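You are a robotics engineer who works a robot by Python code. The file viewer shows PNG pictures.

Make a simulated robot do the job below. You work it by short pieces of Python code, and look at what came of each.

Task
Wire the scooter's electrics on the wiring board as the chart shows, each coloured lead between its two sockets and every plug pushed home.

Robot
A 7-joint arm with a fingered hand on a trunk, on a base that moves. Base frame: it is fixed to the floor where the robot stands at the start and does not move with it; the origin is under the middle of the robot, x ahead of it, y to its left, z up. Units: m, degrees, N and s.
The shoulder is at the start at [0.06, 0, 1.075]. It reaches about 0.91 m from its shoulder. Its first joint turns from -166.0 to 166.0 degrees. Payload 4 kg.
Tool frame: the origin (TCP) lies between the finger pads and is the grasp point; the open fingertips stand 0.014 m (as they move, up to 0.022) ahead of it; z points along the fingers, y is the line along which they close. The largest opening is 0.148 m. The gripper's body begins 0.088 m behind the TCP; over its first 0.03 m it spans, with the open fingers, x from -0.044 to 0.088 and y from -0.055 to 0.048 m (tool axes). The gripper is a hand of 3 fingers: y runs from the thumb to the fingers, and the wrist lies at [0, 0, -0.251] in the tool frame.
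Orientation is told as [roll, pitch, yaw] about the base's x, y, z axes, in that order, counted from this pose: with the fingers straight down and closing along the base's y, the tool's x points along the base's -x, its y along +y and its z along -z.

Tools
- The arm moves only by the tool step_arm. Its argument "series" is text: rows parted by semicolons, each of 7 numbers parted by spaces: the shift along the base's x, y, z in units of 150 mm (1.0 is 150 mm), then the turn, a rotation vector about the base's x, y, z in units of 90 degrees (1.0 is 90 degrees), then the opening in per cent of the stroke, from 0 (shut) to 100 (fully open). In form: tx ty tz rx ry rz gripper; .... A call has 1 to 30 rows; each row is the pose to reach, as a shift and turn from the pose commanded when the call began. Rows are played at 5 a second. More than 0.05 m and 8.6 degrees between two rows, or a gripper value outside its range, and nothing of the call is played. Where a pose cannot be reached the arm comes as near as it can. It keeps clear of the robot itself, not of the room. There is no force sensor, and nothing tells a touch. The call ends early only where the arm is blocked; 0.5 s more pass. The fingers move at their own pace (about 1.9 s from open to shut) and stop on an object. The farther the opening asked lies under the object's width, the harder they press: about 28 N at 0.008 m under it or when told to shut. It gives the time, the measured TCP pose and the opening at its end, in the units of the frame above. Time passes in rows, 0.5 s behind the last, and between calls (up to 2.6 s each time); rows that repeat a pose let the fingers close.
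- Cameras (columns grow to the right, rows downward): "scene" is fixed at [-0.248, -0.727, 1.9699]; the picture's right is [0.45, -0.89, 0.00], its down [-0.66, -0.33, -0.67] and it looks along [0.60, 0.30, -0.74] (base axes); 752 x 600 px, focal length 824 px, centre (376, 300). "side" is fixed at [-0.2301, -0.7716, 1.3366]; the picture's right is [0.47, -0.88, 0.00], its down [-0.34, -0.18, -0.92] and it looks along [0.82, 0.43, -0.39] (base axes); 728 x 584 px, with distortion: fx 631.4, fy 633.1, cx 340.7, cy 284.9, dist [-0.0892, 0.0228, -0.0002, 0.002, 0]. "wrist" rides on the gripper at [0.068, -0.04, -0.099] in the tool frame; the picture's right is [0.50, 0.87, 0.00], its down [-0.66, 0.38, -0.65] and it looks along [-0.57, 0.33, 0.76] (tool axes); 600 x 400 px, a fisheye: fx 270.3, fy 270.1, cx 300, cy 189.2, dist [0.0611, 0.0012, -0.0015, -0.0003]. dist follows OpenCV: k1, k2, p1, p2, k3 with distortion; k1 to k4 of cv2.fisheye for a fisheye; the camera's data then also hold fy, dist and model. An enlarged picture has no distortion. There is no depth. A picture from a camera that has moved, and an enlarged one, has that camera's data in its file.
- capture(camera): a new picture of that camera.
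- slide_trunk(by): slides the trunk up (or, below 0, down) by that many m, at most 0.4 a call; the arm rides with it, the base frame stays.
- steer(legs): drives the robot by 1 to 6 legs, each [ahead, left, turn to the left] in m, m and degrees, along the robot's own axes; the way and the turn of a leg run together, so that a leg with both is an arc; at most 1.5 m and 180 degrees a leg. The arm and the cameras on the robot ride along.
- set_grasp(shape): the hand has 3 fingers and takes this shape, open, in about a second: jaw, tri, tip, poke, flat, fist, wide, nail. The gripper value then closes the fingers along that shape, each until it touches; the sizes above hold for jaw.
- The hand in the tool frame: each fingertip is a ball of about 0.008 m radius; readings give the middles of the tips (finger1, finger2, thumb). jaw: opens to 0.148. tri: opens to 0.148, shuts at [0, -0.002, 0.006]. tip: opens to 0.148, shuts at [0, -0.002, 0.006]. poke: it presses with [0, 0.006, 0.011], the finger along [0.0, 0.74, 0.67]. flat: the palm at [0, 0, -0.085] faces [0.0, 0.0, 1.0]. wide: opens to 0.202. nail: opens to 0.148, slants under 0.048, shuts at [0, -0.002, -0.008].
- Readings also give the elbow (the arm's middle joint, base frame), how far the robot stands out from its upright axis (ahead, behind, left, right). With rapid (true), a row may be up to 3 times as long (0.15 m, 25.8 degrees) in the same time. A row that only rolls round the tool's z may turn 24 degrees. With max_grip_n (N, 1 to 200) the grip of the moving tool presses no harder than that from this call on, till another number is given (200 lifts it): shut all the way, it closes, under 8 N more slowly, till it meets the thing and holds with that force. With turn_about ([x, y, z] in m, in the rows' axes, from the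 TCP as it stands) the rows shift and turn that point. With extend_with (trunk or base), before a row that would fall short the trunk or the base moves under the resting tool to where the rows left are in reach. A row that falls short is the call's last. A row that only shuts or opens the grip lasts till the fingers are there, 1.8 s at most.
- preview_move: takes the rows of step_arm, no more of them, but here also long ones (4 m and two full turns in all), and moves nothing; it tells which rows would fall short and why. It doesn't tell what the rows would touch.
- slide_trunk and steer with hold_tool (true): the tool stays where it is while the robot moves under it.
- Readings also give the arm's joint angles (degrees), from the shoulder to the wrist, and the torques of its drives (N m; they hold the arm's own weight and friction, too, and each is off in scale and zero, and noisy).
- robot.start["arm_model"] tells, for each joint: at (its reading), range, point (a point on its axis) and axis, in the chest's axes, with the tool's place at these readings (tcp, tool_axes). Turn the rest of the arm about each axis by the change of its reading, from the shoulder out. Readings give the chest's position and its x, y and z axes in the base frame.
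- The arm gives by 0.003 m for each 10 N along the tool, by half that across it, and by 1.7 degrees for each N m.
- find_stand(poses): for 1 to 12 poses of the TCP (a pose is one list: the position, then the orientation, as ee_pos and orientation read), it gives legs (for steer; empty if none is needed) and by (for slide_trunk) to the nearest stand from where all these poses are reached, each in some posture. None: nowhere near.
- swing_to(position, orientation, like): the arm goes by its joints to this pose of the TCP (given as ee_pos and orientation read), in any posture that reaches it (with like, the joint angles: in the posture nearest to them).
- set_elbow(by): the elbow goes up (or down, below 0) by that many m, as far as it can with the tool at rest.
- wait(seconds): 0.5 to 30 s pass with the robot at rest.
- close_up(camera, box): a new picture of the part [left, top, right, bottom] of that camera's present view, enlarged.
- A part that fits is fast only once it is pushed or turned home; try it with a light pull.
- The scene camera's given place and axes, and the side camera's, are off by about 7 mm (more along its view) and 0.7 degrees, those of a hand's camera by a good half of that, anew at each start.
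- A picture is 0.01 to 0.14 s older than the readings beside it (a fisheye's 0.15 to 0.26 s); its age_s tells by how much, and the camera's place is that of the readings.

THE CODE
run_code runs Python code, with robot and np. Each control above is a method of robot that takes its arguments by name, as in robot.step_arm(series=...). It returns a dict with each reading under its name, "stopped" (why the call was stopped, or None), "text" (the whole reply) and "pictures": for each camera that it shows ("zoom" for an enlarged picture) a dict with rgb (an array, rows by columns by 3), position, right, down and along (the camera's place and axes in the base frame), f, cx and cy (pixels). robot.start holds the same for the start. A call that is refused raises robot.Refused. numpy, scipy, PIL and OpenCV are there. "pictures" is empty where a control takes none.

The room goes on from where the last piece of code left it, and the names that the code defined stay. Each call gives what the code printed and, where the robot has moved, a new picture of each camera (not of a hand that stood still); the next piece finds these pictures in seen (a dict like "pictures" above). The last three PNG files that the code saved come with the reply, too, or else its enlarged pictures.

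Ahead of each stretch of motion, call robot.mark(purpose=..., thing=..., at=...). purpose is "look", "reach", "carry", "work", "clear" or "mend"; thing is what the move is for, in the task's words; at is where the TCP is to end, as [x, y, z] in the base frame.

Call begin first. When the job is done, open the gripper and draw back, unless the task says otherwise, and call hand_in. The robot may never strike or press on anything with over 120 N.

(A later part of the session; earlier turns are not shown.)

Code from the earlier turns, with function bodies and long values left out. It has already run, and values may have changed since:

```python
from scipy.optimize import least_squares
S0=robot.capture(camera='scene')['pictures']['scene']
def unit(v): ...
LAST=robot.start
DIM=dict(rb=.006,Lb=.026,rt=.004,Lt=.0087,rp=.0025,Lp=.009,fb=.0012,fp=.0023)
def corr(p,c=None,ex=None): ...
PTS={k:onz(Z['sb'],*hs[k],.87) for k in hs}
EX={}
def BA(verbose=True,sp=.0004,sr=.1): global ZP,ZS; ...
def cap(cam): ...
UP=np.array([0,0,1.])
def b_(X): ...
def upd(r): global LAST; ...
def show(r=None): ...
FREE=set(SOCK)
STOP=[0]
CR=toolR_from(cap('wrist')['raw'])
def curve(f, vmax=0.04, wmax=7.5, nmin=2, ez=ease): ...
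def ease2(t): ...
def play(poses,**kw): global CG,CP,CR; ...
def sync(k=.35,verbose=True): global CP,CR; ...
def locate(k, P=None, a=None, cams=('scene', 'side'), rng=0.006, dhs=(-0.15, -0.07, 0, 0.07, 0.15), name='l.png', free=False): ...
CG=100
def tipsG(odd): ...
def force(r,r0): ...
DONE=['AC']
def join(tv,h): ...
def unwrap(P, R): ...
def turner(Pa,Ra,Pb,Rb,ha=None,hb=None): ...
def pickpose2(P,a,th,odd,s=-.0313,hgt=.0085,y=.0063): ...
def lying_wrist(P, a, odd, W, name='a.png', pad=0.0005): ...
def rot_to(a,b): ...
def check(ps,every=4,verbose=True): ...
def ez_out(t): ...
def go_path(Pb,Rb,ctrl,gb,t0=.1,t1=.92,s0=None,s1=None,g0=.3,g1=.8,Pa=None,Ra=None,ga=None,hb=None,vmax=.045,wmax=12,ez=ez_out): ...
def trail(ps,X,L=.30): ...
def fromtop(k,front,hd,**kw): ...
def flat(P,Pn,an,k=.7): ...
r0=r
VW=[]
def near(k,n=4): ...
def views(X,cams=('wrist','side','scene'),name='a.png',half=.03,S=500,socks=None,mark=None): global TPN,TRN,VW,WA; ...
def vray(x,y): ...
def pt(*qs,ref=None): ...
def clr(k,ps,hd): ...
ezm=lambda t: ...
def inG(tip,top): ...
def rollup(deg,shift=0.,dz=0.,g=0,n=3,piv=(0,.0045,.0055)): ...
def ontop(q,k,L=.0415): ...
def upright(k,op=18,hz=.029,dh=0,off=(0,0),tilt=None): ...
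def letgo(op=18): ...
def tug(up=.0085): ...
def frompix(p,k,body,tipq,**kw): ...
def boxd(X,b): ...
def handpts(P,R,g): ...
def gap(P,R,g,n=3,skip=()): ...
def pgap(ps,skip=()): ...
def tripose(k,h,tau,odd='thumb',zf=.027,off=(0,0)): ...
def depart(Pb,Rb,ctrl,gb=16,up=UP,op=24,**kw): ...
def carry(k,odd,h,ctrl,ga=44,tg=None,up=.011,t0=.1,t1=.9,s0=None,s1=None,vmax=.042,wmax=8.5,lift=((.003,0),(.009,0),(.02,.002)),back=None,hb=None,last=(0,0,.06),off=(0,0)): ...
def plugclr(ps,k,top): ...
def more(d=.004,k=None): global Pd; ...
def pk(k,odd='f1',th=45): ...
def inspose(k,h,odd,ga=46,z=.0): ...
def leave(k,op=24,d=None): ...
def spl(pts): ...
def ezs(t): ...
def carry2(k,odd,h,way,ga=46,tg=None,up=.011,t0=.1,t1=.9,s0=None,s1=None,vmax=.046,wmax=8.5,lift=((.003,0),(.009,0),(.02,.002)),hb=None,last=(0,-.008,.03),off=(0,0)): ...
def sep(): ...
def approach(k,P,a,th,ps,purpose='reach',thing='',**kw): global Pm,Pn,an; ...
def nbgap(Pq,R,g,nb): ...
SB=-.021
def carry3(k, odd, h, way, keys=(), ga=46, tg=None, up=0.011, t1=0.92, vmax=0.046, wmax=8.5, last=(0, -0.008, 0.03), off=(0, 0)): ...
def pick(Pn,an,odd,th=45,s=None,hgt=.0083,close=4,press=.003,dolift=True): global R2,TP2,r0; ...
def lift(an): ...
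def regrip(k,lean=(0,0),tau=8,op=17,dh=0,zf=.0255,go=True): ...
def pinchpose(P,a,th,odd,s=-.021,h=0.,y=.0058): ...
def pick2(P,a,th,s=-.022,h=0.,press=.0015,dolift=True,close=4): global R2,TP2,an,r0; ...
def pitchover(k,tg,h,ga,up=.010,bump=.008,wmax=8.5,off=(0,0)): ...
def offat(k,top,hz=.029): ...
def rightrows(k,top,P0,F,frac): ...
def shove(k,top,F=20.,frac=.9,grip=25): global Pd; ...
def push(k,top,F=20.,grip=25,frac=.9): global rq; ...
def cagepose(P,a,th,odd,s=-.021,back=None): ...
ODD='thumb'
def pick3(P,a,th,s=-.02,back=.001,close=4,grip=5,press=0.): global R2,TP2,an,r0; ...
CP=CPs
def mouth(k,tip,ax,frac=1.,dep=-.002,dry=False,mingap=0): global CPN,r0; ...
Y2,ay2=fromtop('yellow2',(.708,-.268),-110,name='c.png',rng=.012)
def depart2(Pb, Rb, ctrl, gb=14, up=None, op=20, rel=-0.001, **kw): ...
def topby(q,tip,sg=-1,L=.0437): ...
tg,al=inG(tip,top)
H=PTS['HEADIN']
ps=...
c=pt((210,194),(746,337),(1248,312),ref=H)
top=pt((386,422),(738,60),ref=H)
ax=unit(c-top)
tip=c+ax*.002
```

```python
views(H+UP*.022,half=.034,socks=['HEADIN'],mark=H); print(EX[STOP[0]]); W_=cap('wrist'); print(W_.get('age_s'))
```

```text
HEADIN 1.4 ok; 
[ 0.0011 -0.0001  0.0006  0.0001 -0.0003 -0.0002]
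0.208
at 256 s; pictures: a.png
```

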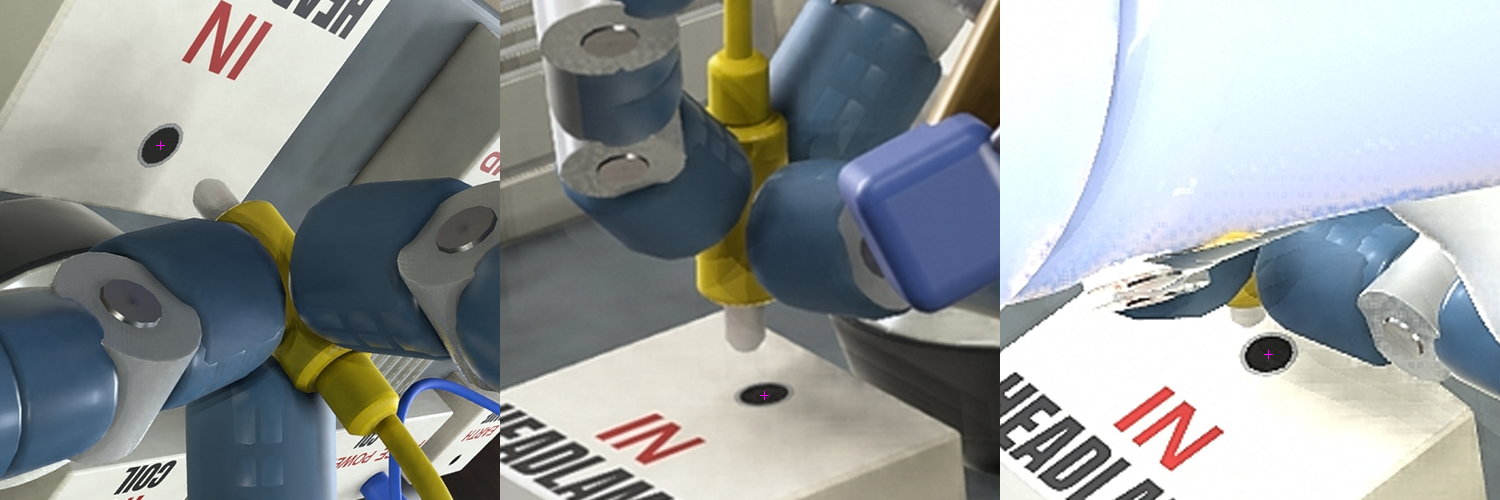

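```python
print(b_(VW[0][0]['position']-H),b_(VW[2][0]['position']-H))
r=upd(robot.wait(seconds=0.5)); show()
views(H+UP*.010,half=.02,S=600,socks=['HEADIN'],mark=H); print(EX[STOP[0]])
```

```text
[-0.0469 -0.1102  0.0863] [-0.5284 -0.8036  1.1036]
t 256.2 tcp(b) [0.5031 0.0372 0.8966] ori [43.9, 0.0, -6.1] open 0.0097 q [67.6, 22.0, 55.6, 110.9, 23.1, 75.3, -120.9] elbow [ 0.2415 -0.1104  1.2192] chest [0.0999 0.0146 0.9141]
tips [ 10.8   4.9   4.4 -11.8   3.4   5.3   0.2  -7.3   4.5] tau [-0.04, -12.21, 2.84, -4.42, 0.59, 0.52, -0.04]
HEADIN 0.9 ok; 
[ 0.     -0.0005 -0.0006 -0.0003  0.0001 -0.0001]
at 256 s; pictures: scene, wrist, side, a.png
```

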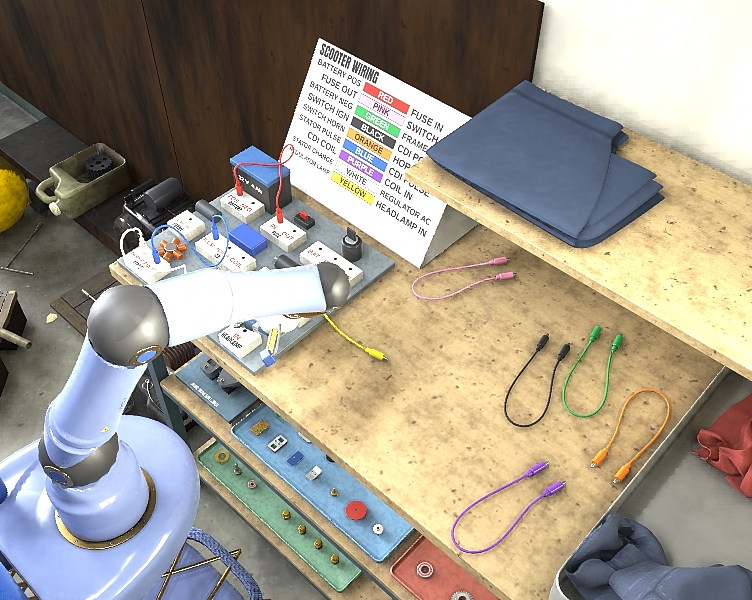

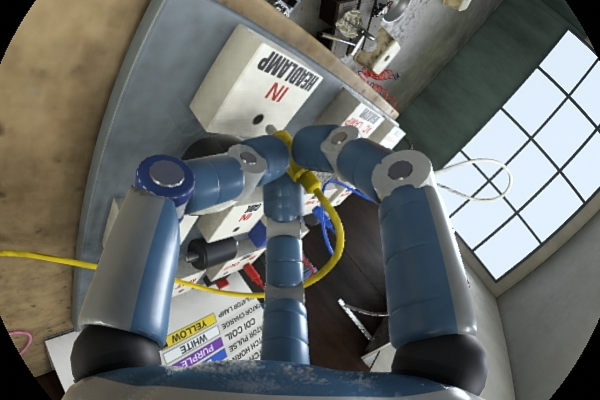

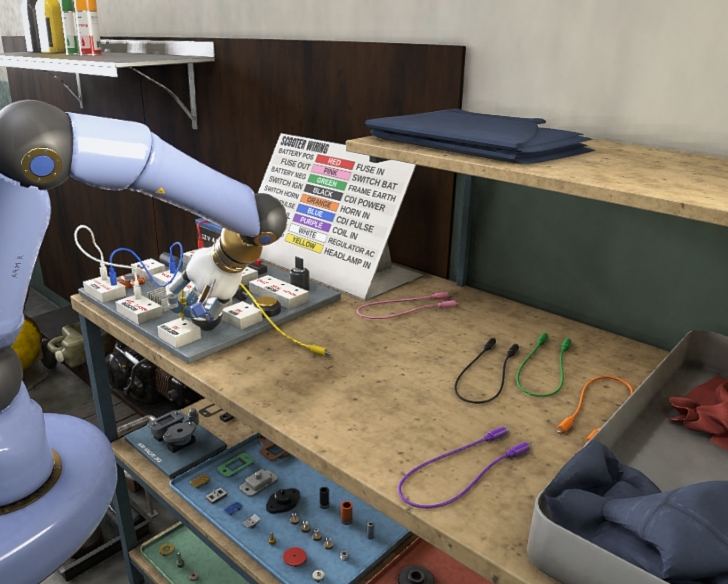

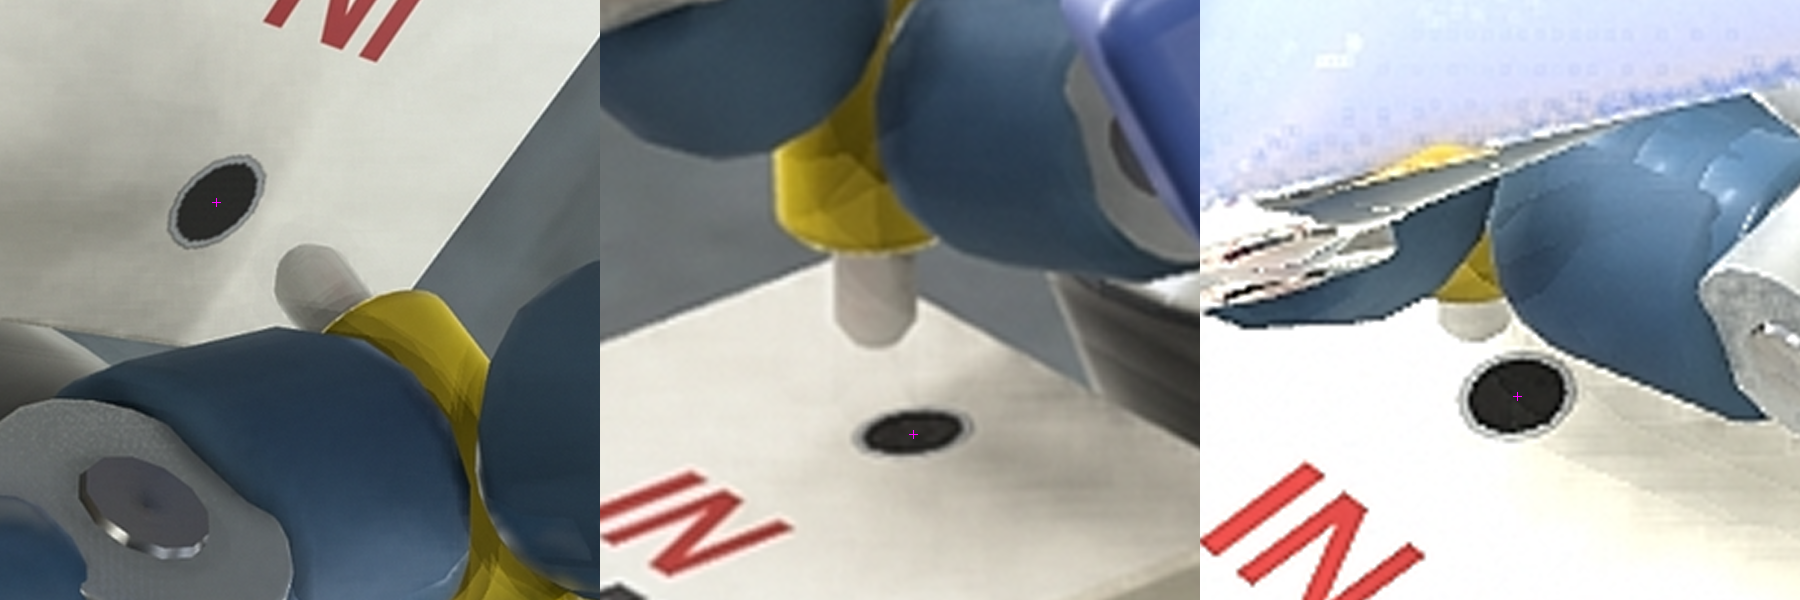

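```python
c=pt((311,280),(875,307),(1473,303),ref=H); pt((875,307),(1473,303),ref=H)
views(H+UP*.024,half=.034,socks=['HEADIN'],mark=H)
```

```text
point [-0.7  2.1  8.7] miss [0.3 0.2 0.1]
point [-0.8  2.   9. ] miss [0. 0.]
HEADIN 0.9 ok;
at 256 s; pictures: a.png
```

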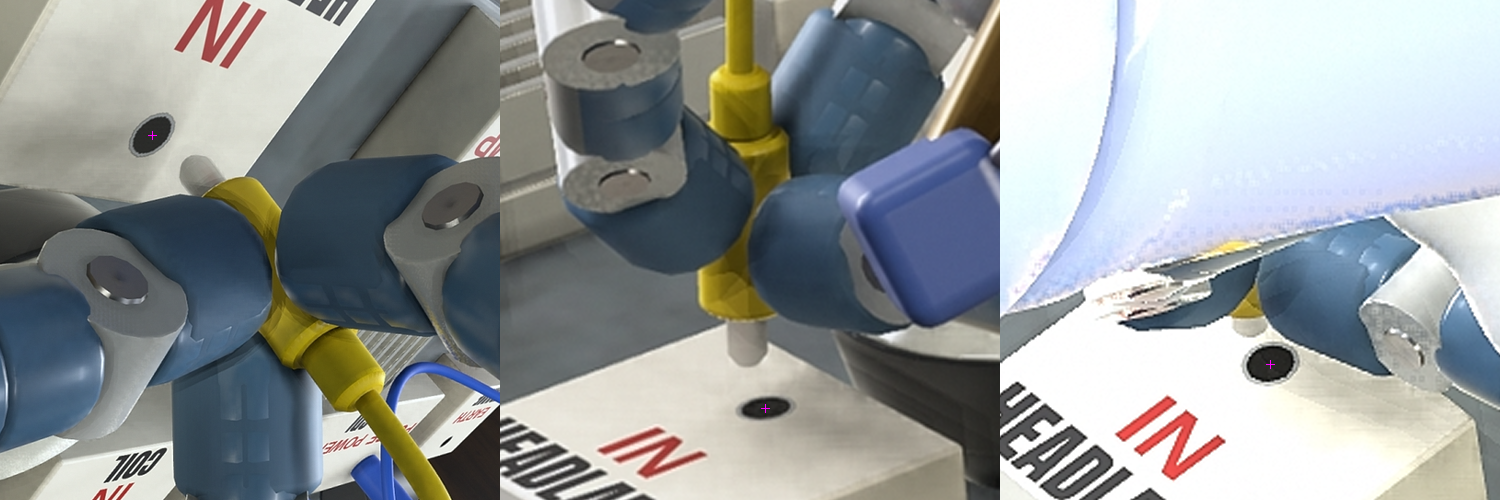

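```python
def axis(c,*qs,L=.0411):
    rs=[vray(*q) for q in qs]
    f=lambda x:np.concatenate([np.cross(x-o,d) for o,d in rs]+[[(np.linalg.norm(x-c)-L)*.7]])
    s=least_squares(f,c+UP*L,x_scale=.001); top=s.x; ax=unit(c-top); tip=c+ax*.0026
    print('lean',np.round(np.degrees(np.arctan(b_(-ax)[:2]/-ax[2])),1),'res',round(np.linalg.norm(s.fun)*1000,1),'tip',np.round(b_(tip-H)*1000,1)); tg,al=inG(tip,top); return tip,ax,top
tip,ax,top=axis(c,(366,391),(740,73)); mouth('HEADIN',tip,ax,1.,dry=True)
```

```text
lean [ 2. -3.] res 0.5 tip [-0.8  2.2  6.1]
tip in hand [  0.  -12.8  31.9] alpha 40.5 beta 1.4 len 43.8
[('lamp', 12), ('bHEAD', 13), ('board', 35)] tilt 41
not moved
at 256 s; pictures: none, as the robot has not moved
```

```python
f=mouth('HEADIN',tip,ax,1.,dep=-.0042)
views(H+UP*.020,half=.03,mark=H)
```

```text
[('bHEAD', 11), ('lamp', 11), ('board', 33)] tilt 41
F [-0.5  0.2  2.4] tips [[10.8, 4.9, 4.4], [-11.8, 3.4, 5.3], [0.2, -7.3, 4.5]] lag [ 1.5 -1.6  0.8]
at 257 s; pictures: scene, wrist, side, a.png
```

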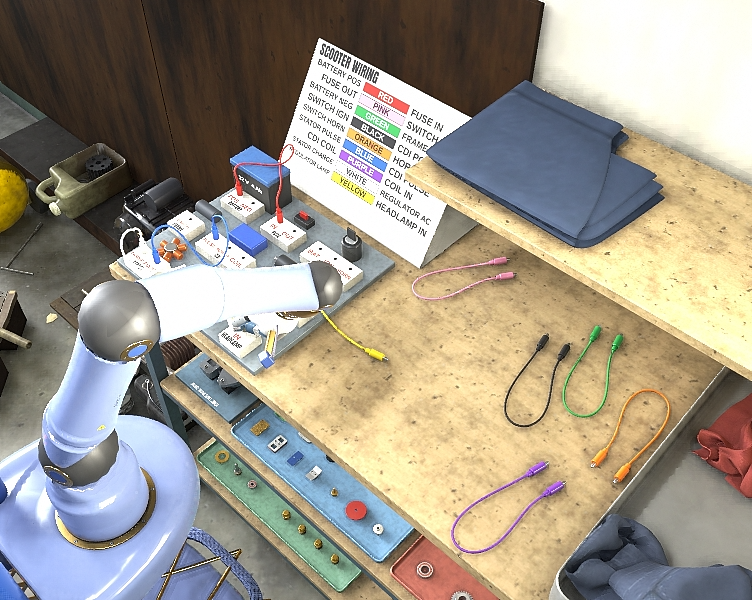

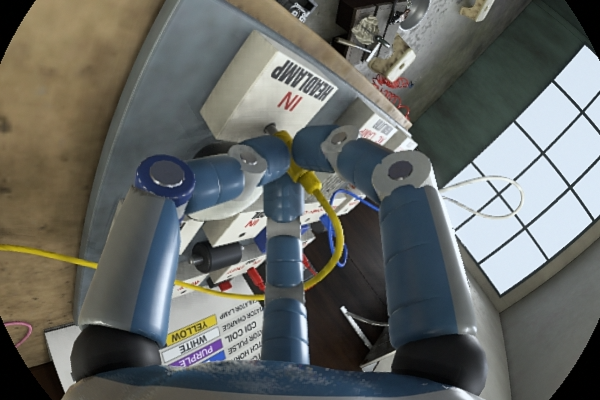

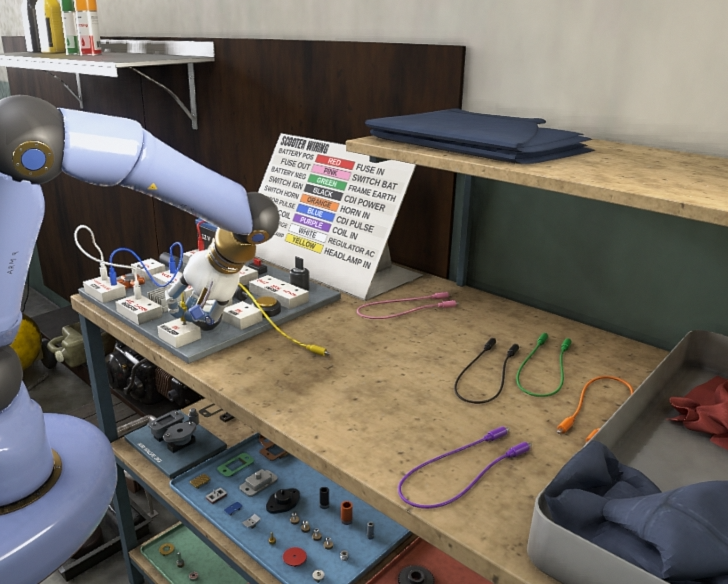

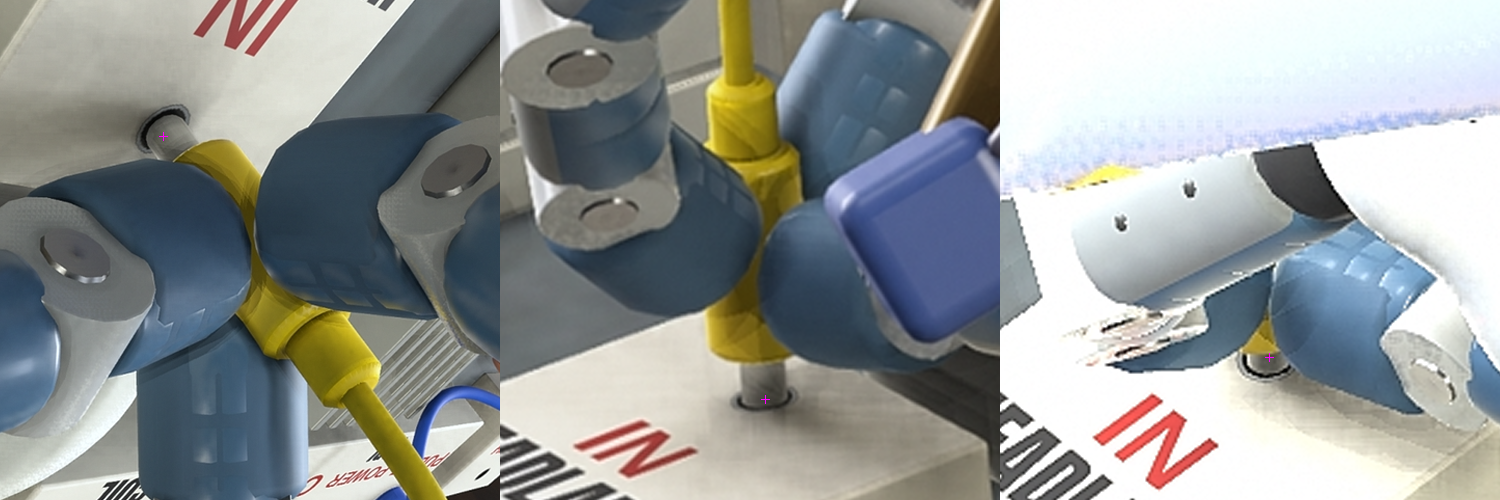

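```python
r=play([(CP-UP*.0015,CR,CG)]); f=force(r,r0); print(f,tipsG(ODD),sep()); print(DIM)
views(H+UP*.020,half=.03,mark=H,name='b.png')
```

```text
[-0.2  0.2  3.7] [[10.8, 4.9, 4.4], [-11.2, 4.7, 5.0], [0.2, -7.3, 4.5]] 22.00908903157966
{'rb': 0.006, 'Lb': 0.026, 'rt': 0.004, 'Lt': 0.0087, 'rp': 0.0025, 'Lp': 0.009, 'fb': 0.0012, 'fp': 0.0023}
at 258 s; pictures: scene, wrist, side, b.png
```

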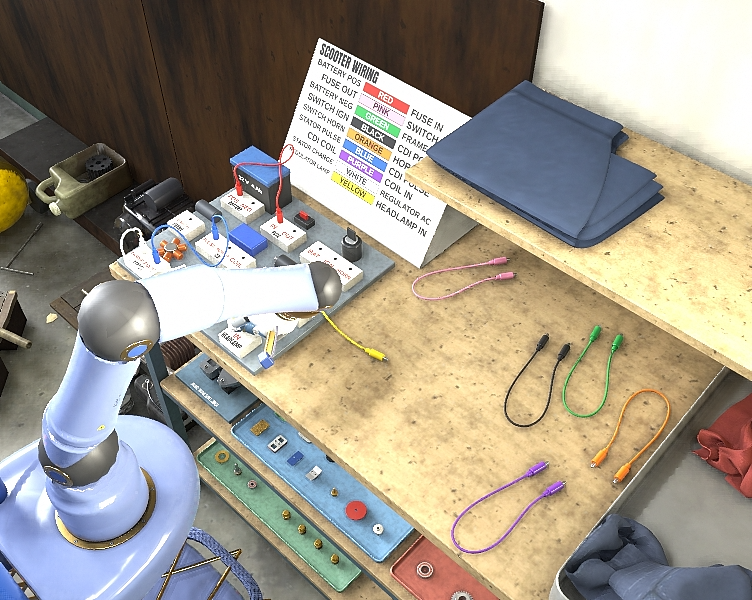

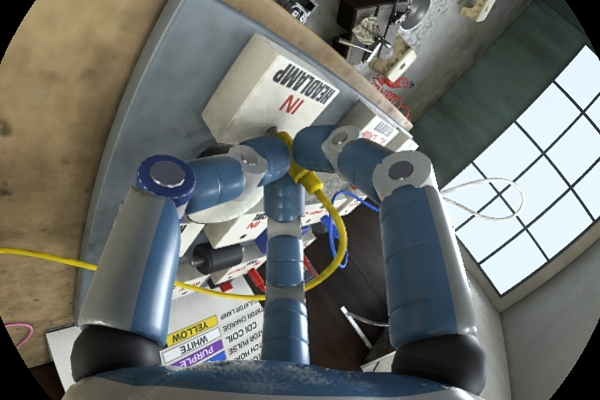

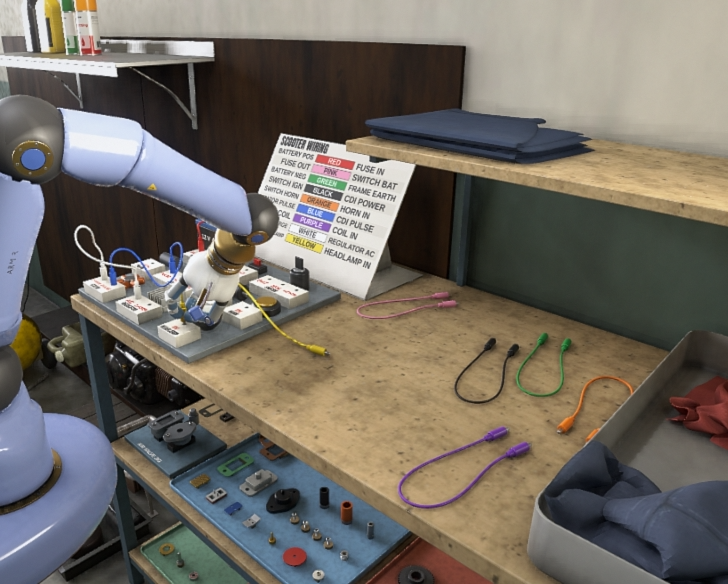

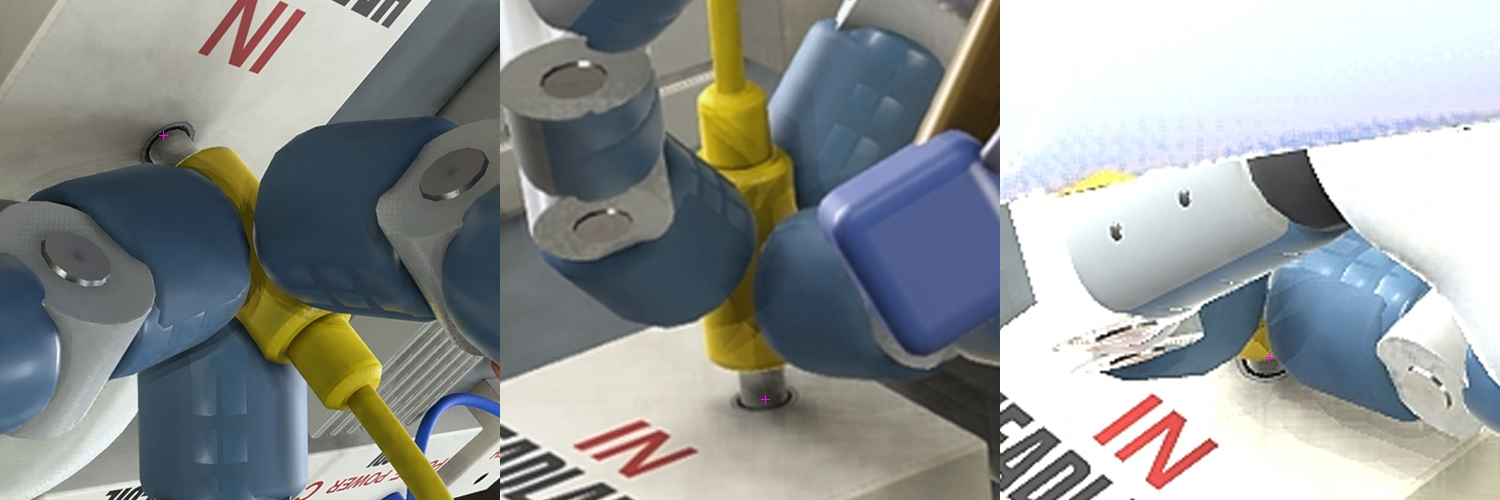

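```python
robot.mark(purpose='reach',thing='yellow plug in HEADLAMP IN, three-finger grip for the push',at=(H+UP*.0235).tolist())
letgo(15)
views(H+UP*.022,half=.034,socks=['HEADIN'],mark=H)
```

```text
open 0.0225 [[17.5, 9.0, 5.3], [-17.6, 9.0, 6.5], [-0.7, -18.3, 5.7]]
HEADIN 2.1 NO;
at 259 s; pictures: scene, wrist, side, a.png
```

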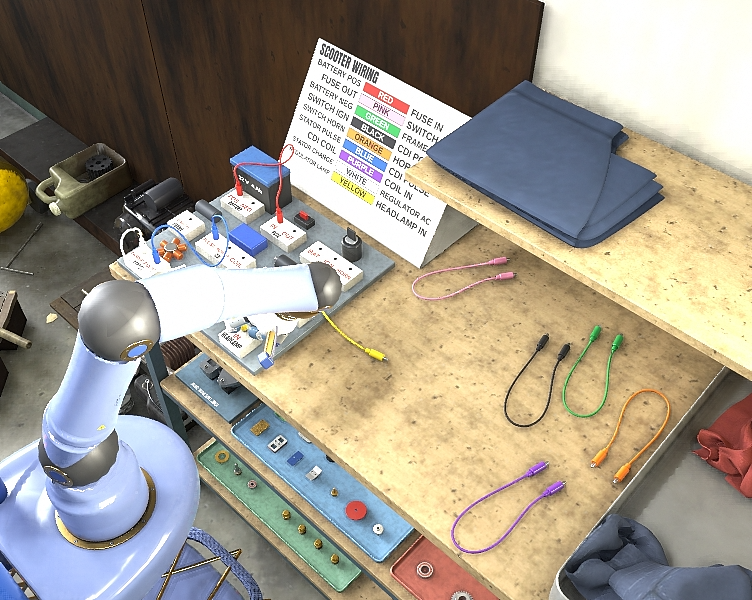

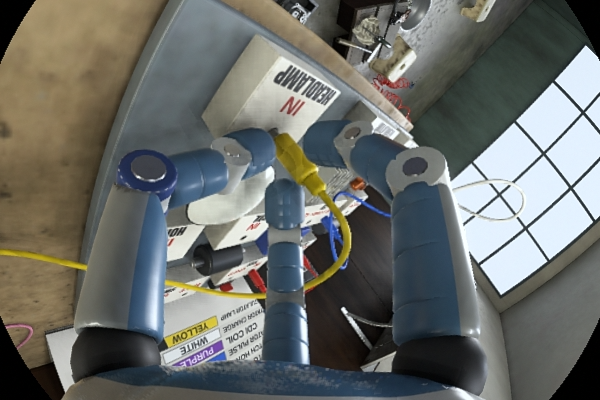

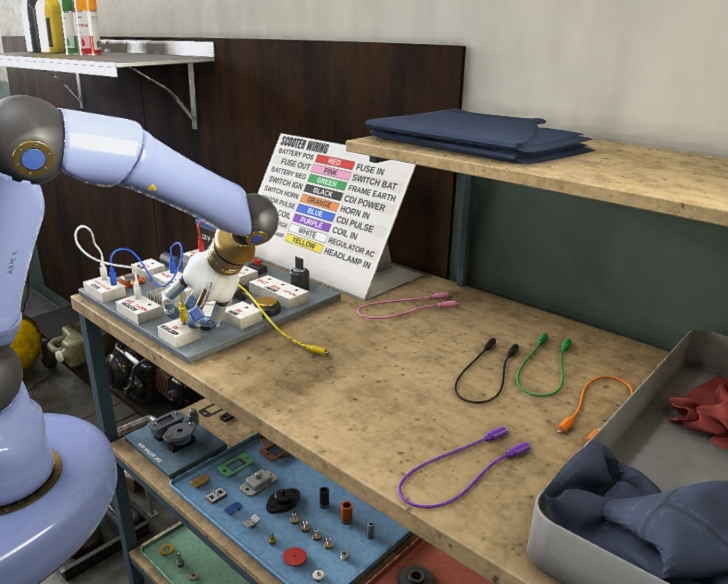

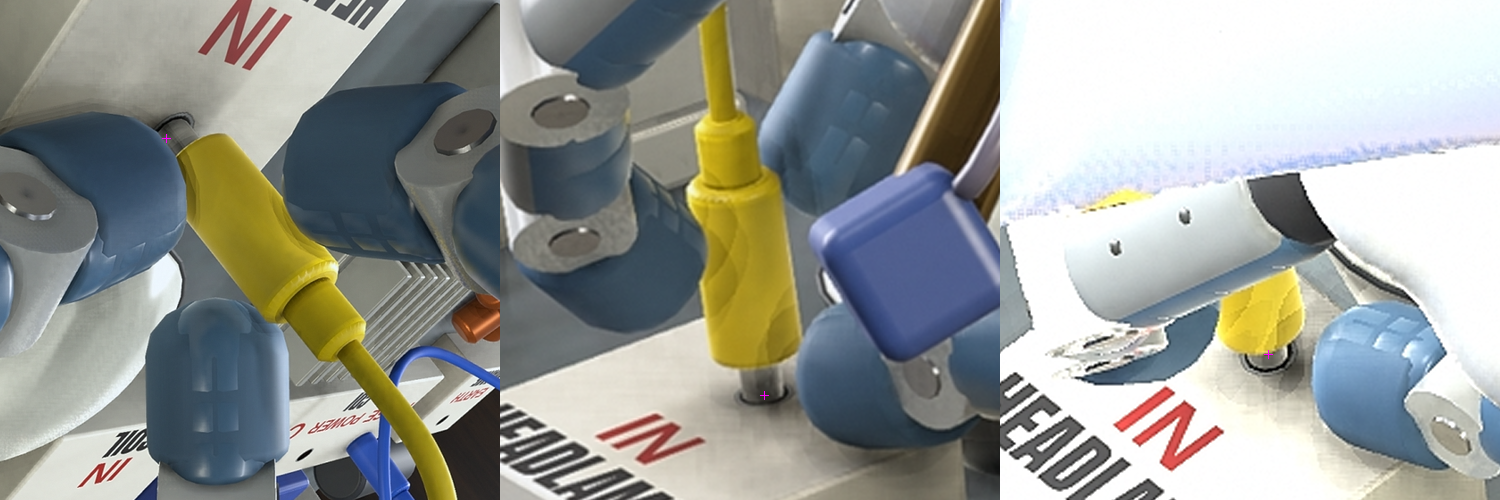

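```python
def standing(k,*qs,L=.0414):
    H=PTS[k]; rs=[vray(*q) for q in qs]
    f=lambda x:np.concatenate([np.cross(x-o,d) for o,d in rs]+[[(np.linalg.norm(x-H)-L)*.7]])
    s=least_squares(f,H+UP*L,x_scale=.001); d=b_(s.x-H); print('top',np.round(d*1000,1),'lean',np.round(np.degrees(np.arctan(d[:2]/d[2])),1),'res',round(np.linalg.norm(s.fun)*1000,1)); return s.x
def cage(k,top,dh=0,tau=12,op=16,zf=.0285,wmax=8.4):
    # hand goes from the pinch to a tripod round the standing plug; tau: tilt left against the plug's axis
    H=PTS[k]; ax=unit(top-H); Pa,Ra=CP.copy(),CR.copy(); tv,h=unwrap(Pa,Ra)
    R0=join(unit(tv)*np.radians(tau),h+dh); Rb=rot_to(UP,ax)@R0
    Pb=H+ax*zf-Rb[:,2]*.0055
    T=turner(Pa,Ra,Pb,Rb,ha=h,hb=h+dh)
    f=lambda t:(Pa+(Pb-Pa)*t,T(t,t*t),op)
    ps=curve(f,.02,wmax,ez=ease2); plugclr(ps,k,top); pgap(ps); return ps
top=standing('HEADIN',(339,346),(724,122))
ps=cage('HEADIN',top,dh=-15,tau=12,op=15); check(ps,verbose=False)
```

```text
top [-1.7  0.4 41.1] lean [-2.4  0.5] res 0.6
to plug [[2.5, 2.7, 7.0], [2.8, 3.3, 6.6], [3.4, 4.1, 6.0], [4.2, 4.7, 5.2], [5.0, 5.1, 4.6]]
least gap ('bHEAD', 5) at row 0 of 5 [5, 7, 11, 13, 13]
rows 5 ik err 0.0001 shelf gap 0.178 joint margin 30 lowest [41, 44, 47, 50, 52]
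at 259 s; pictures: none, as the robot has not moved
```

```python
r=play(ps); rq=LAST
robot.mark(purpose='work',thing='push yellow plug home in HEADLAMP IN',at=(CP-UP*.007).tolist())
r=play([(CP.copy(),CR,0)],max_grip_n=25); t=np.array(tipsG(ODD)); print(t,np.linalg.norm(t[:,:2],axis=1))
views(H+UP*.022,half=.034,mark=H)
```

```text
[[10.1  6.7  4.8]
 [-8.9  5.9  6.1]
 [ 0.1 -9.8  5.2]] [12.1202 10.678   9.8005]
at 262 s; pictures: scene, wrist, side, a.png
```

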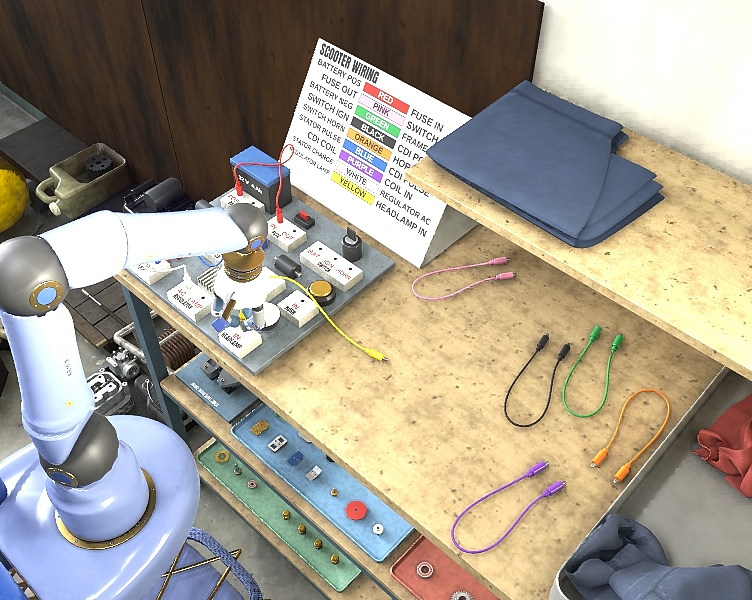

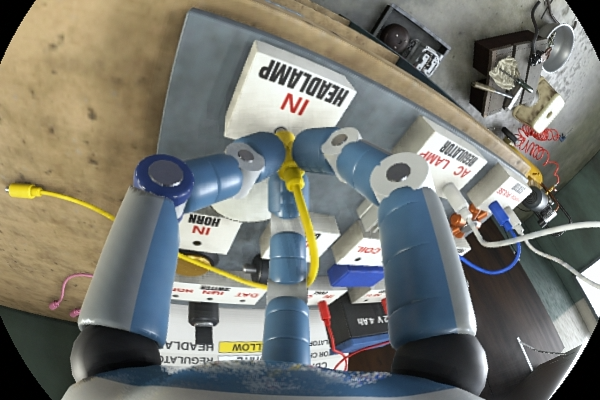

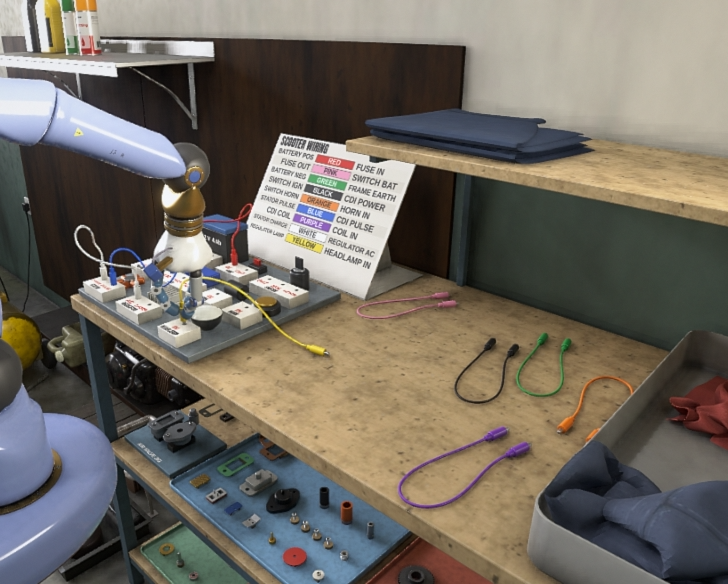

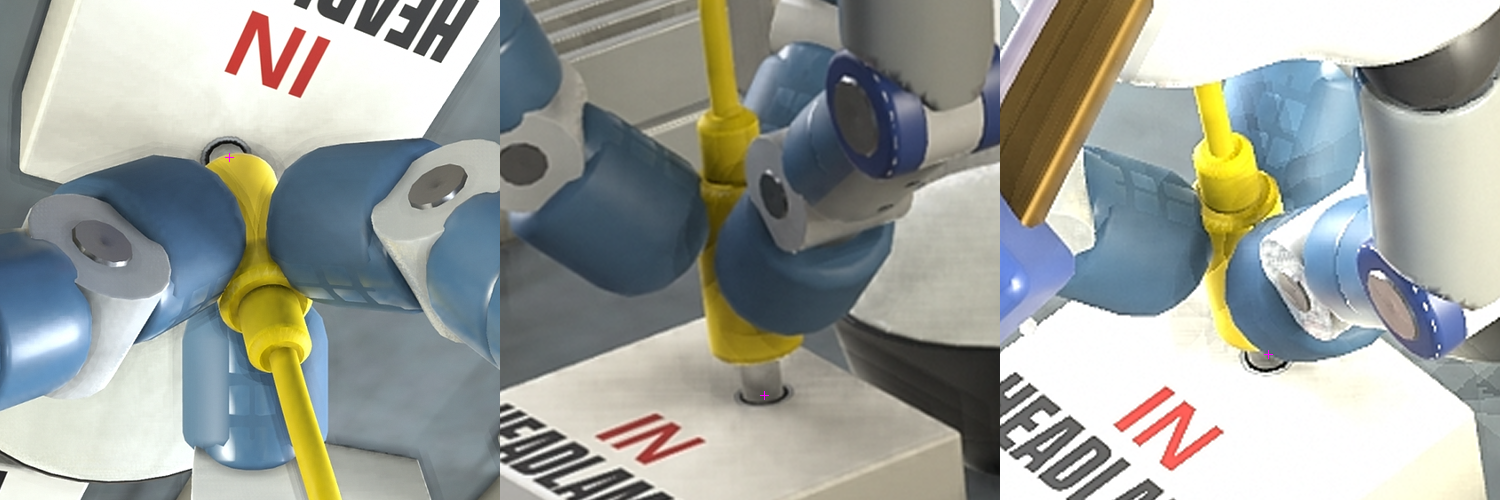

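```python
top=standing('HEADIN',(726,122),(1223,156))
r=shove('HEADIN',top,F=23)
```

```text
top [-0.9  1.2 41.2] lean [-1.2  1.6] res 0.3
lean [-1.2  1.6] depth 2.5
[('lamp', 6), ('bHEAD', 10), ('board', 32)]
push F [-0.9 -2.4 14. ] gone down 9.4 lag [ 1.5 -1.6  6.6] tips [[9.6, 6.4, 4.9], [-9.1, 7.1, 6.1], [0.2, -8.3, 5.3]]
at 264 s; pictures: scene, wrist, side, b.png
```

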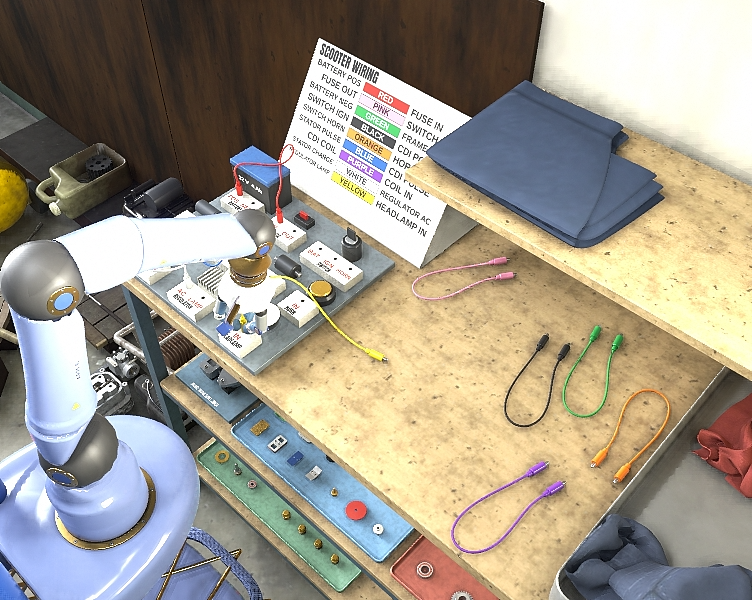

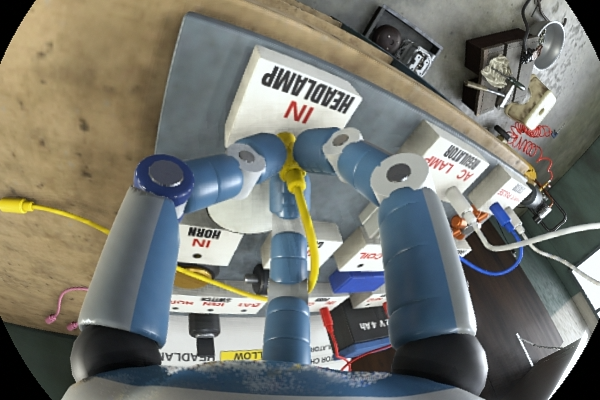

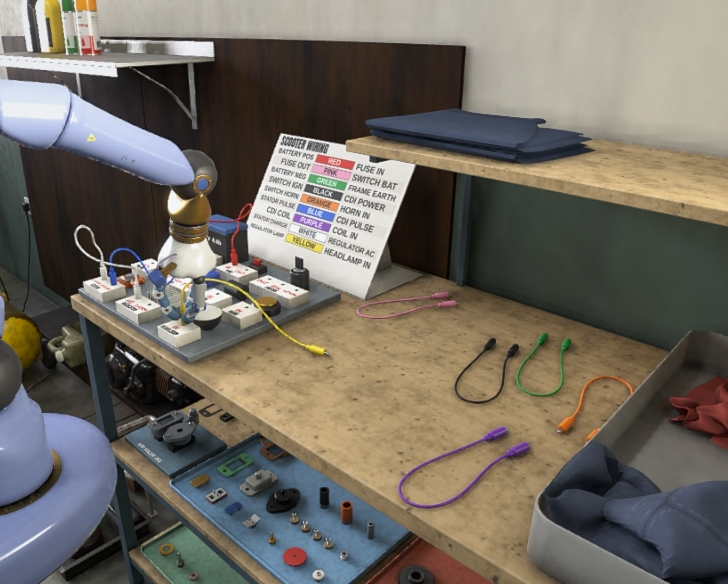

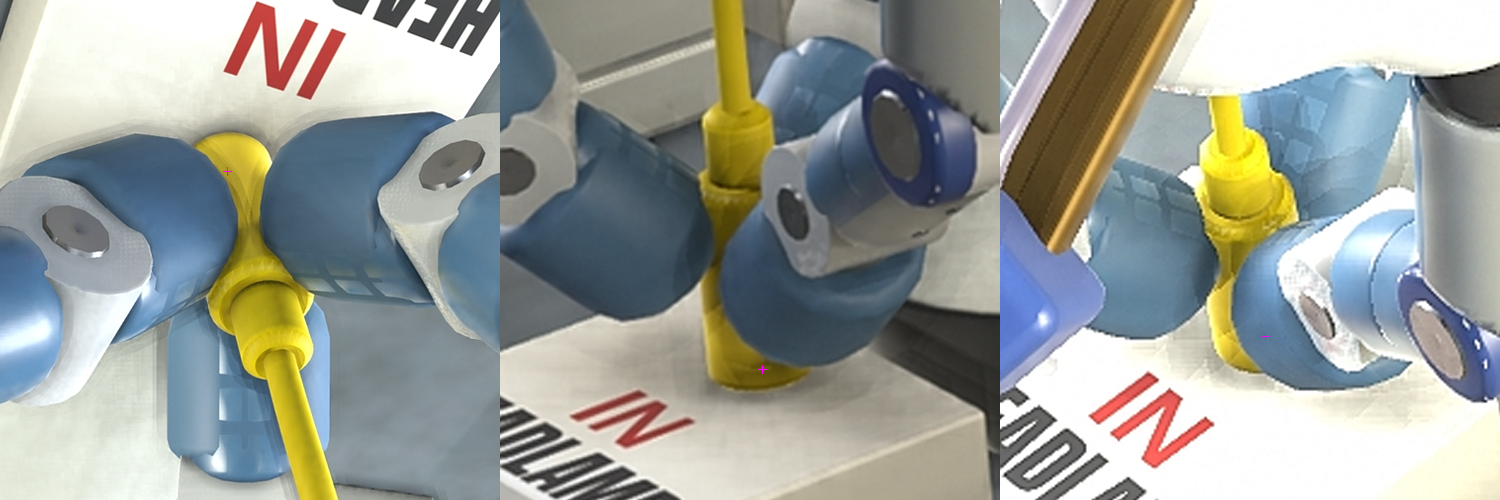

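```python
tug(.0098)
views(H+UP*.016,half=.03,mark=H,name='a.png')
Y2,ay2=frompix(corr(S0),'yellow2',(377,355),(387,360),name='c.png',rng=.01)
```

```text
pull F [ 2.6 -2.8 -3.5] rose 1.1 lag [ 2.   0.6 -2.1]
yellow2 front(b) [ 0.6413 -0.1552  0.8261] hd -76.2 pitch -2.6 0.12 241
at 264 s; pictures: scene, wrist, side, a.png, c.png
```

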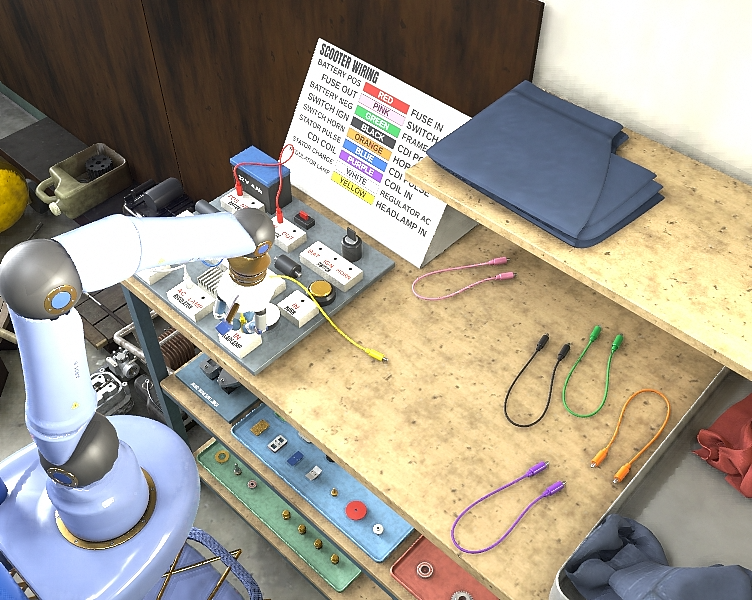

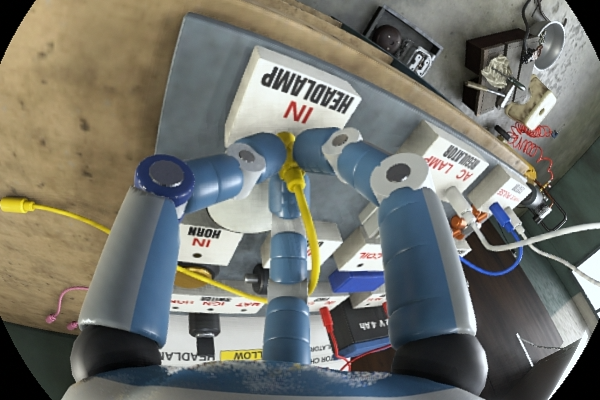

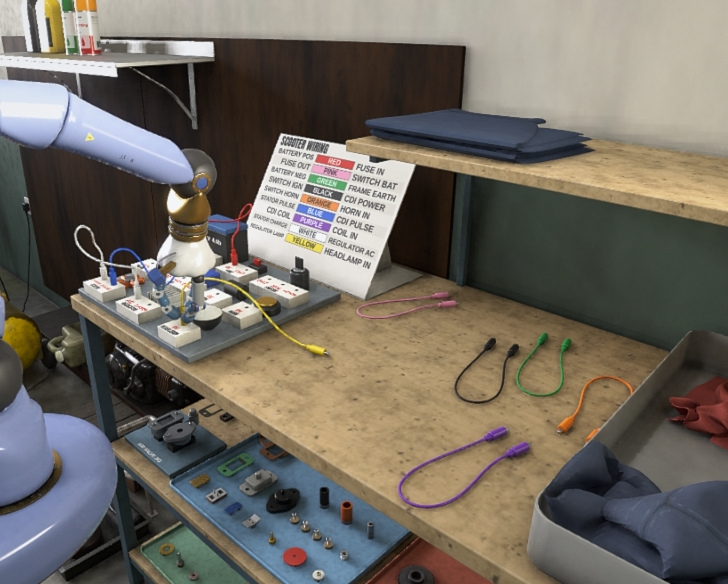

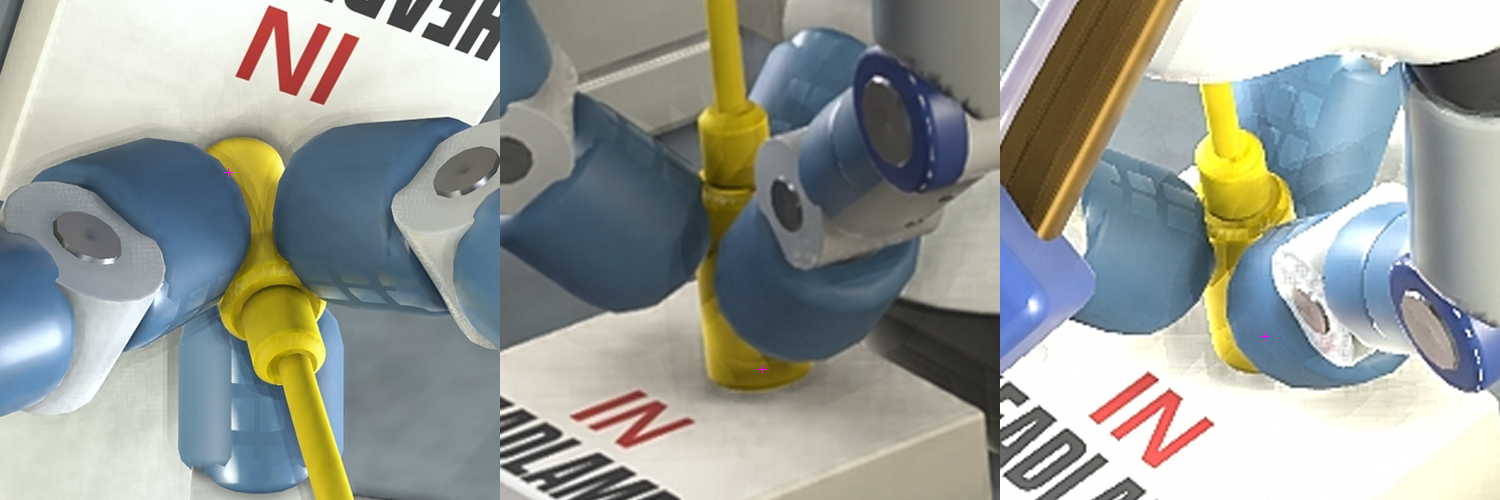

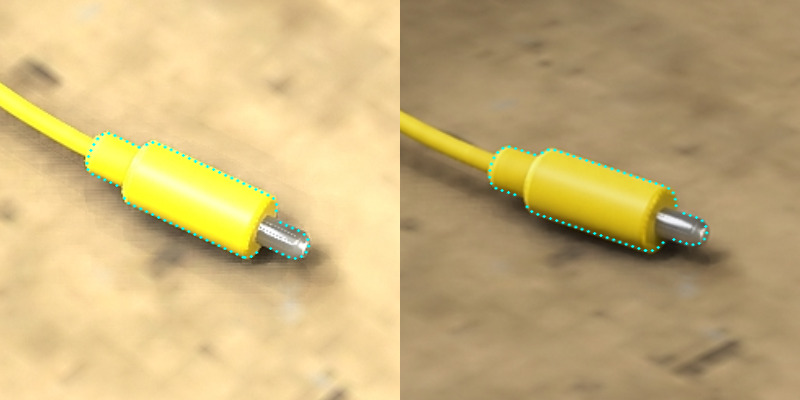

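```python
def settle(ps):
    # a last tiny step, so that the hand camera's late picture shows the hand at rest
    P,R,g=ps[-1]; Pp=ps[-2][0]; return ps[:-1]+[(P+(Pp-P)*.08,R,g),(P,R,g)]
ay2f=unit(ay2*[1,1,0]); Y2f=np.r_[Y2[:2],ZP+.0004]
T,R=pickpose2(Y2f,ay2f,45,'thumb',s=SB,hgt=.0083); Pb=T+UP*.03+ay2f*.004
ps=settle(depart2(Pb,R,[(.56,-.10,1.02),(.645,-.175,.93)],gb=14,rel=-.0015,t0=.15,t1=.9)); check(ps); pgap(ps)
```

```text
3 [ 62  -2  56 114  15  69 -97] [0.503 0.042 0.914] 0.209
   7 [ 63  -1  55 100   6  80 -98] [ 0.522 -0.005  0.985] 0.193
   11 [ 51  14  56  98 -39  72 -83] [ 0.599 -0.119  0.956] 0.127
   15 [ 35  27  46 106 -71  72 -61] [ 0.638 -0.143  0.875] 0.152
   17 [ 34  28  46 107 -71  72 -59] [ 0.637 -0.139  0.866] 0.159
rows 18 ik err 0.0001 shelf gap 0.121 joint margin 30 lowest [46, 49, 56, 74, 99, 118, 135, 148, 153, 147, 135, 116, 94, 71, 51, 35, 27, 26]
least gap ('lamp', 6) at row 0 of 18 [6, 9, 18, 35, 59, 78, 95, 107, 115, 123, 126, 124, 117, 102, 84, 71, 61, 61]
at 264 s; pictures: none, as the robot has not moved
```

```python
def fly(k,ps,thing,at):
    robot.mark(purpose='clear',thing='plug in '+k,at=ps[4][0].tolist())
    r=play(ps[:1])
    if k in FREE: DONE.append(k); FREE.remove(k)
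    robot.mark(purpose='reach',thing=thing,at=at.tolist())
    return play(ps[1:])
r=fly('HEADIN',ps,'second yellow plug',T); show(); W=sync()
Y2n,ay2n=locate('yellow2',Y2,ay2,free=True,name='b.png')
Pn,an=lying_wrist(Y2n,ay2n,ODD,W,name='c.png')
```

```text
t 268.6 tcp(b) [ 0.6379 -0.1395  0.8649] ori [-45.2, -0.1, -2.3] open 0.0198 q [33.4, 28.5, 45.7, 106.4, -71.9, 72.2, -58.3] elbow [ 0.3259 -0.0623  1.1968] chest [0.0996 0.0141 0.9143]
tips [ 16.4   9.1   5.8 -15.6  10.    6.2   0.  -18.3   6.1] tau [0.38, -17.84, 2.86, -4.37, -0.46, 0.42, -0.07]
err mm [-0.4 -0.8 -1.2] deg [-0.19 -0.17 -0.2 ]
yellow2 front(b) [ 0.643  -0.1592  0.8252] hd -72.3 pitch -3.3 0.14 98
Traceback (most recent call last):
  File "code224", line 9, in <module>
    Pn,an=lying_wrist(Y2n,ay2n,ODD,W,name='c.png')
          ~~~~~~~~~~~^^^^^^^^^^^^^^^^^^^^^^^^^^^^^
  File "code74", line 9, in lying_wrist
    x,m,n,E=fitplug([p],np.r_[P[:2]+(TP-CP)[:2],np.arctan2(a[1],a[0])],lambda x,i:(np.r_[x[:2],z],A(x[2]),DIM),rngs=(.003,.002,.001,.0005),vis=vis)
            ~~~~~~~^^^^^^^^^^^^^^^^^^^^^^^^^^^^^^^^^^^^^^^^^^^^^^^^^^^^^^^^^^^^^^^^^^^^^^^^^^^^^^^^^^^^^^^^^^^^^^^^^^^^^^^^^^^^^^^^^^^^^^^^^^^^^^^^
  File "code9", line 77, in fitplug
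    s=least_squares(res,x,loss='cauchy',f_scale=max(.15,rg*150),x_scale=1.,diff_step=None,jac=lambda x:np.array([(res(x+d)-res(x-d))/(2e-5) for d in np.eye(len(x))*1e-5]).T,max_nfev=15)
  File "code9", line 76, in res
    return np.concatenate(r)
           ~~~~~~~~~~~~~~^^^
ValueError: need at least one array to concatenate
at 269 s; pictures: scene, wrist, side, b.png
```

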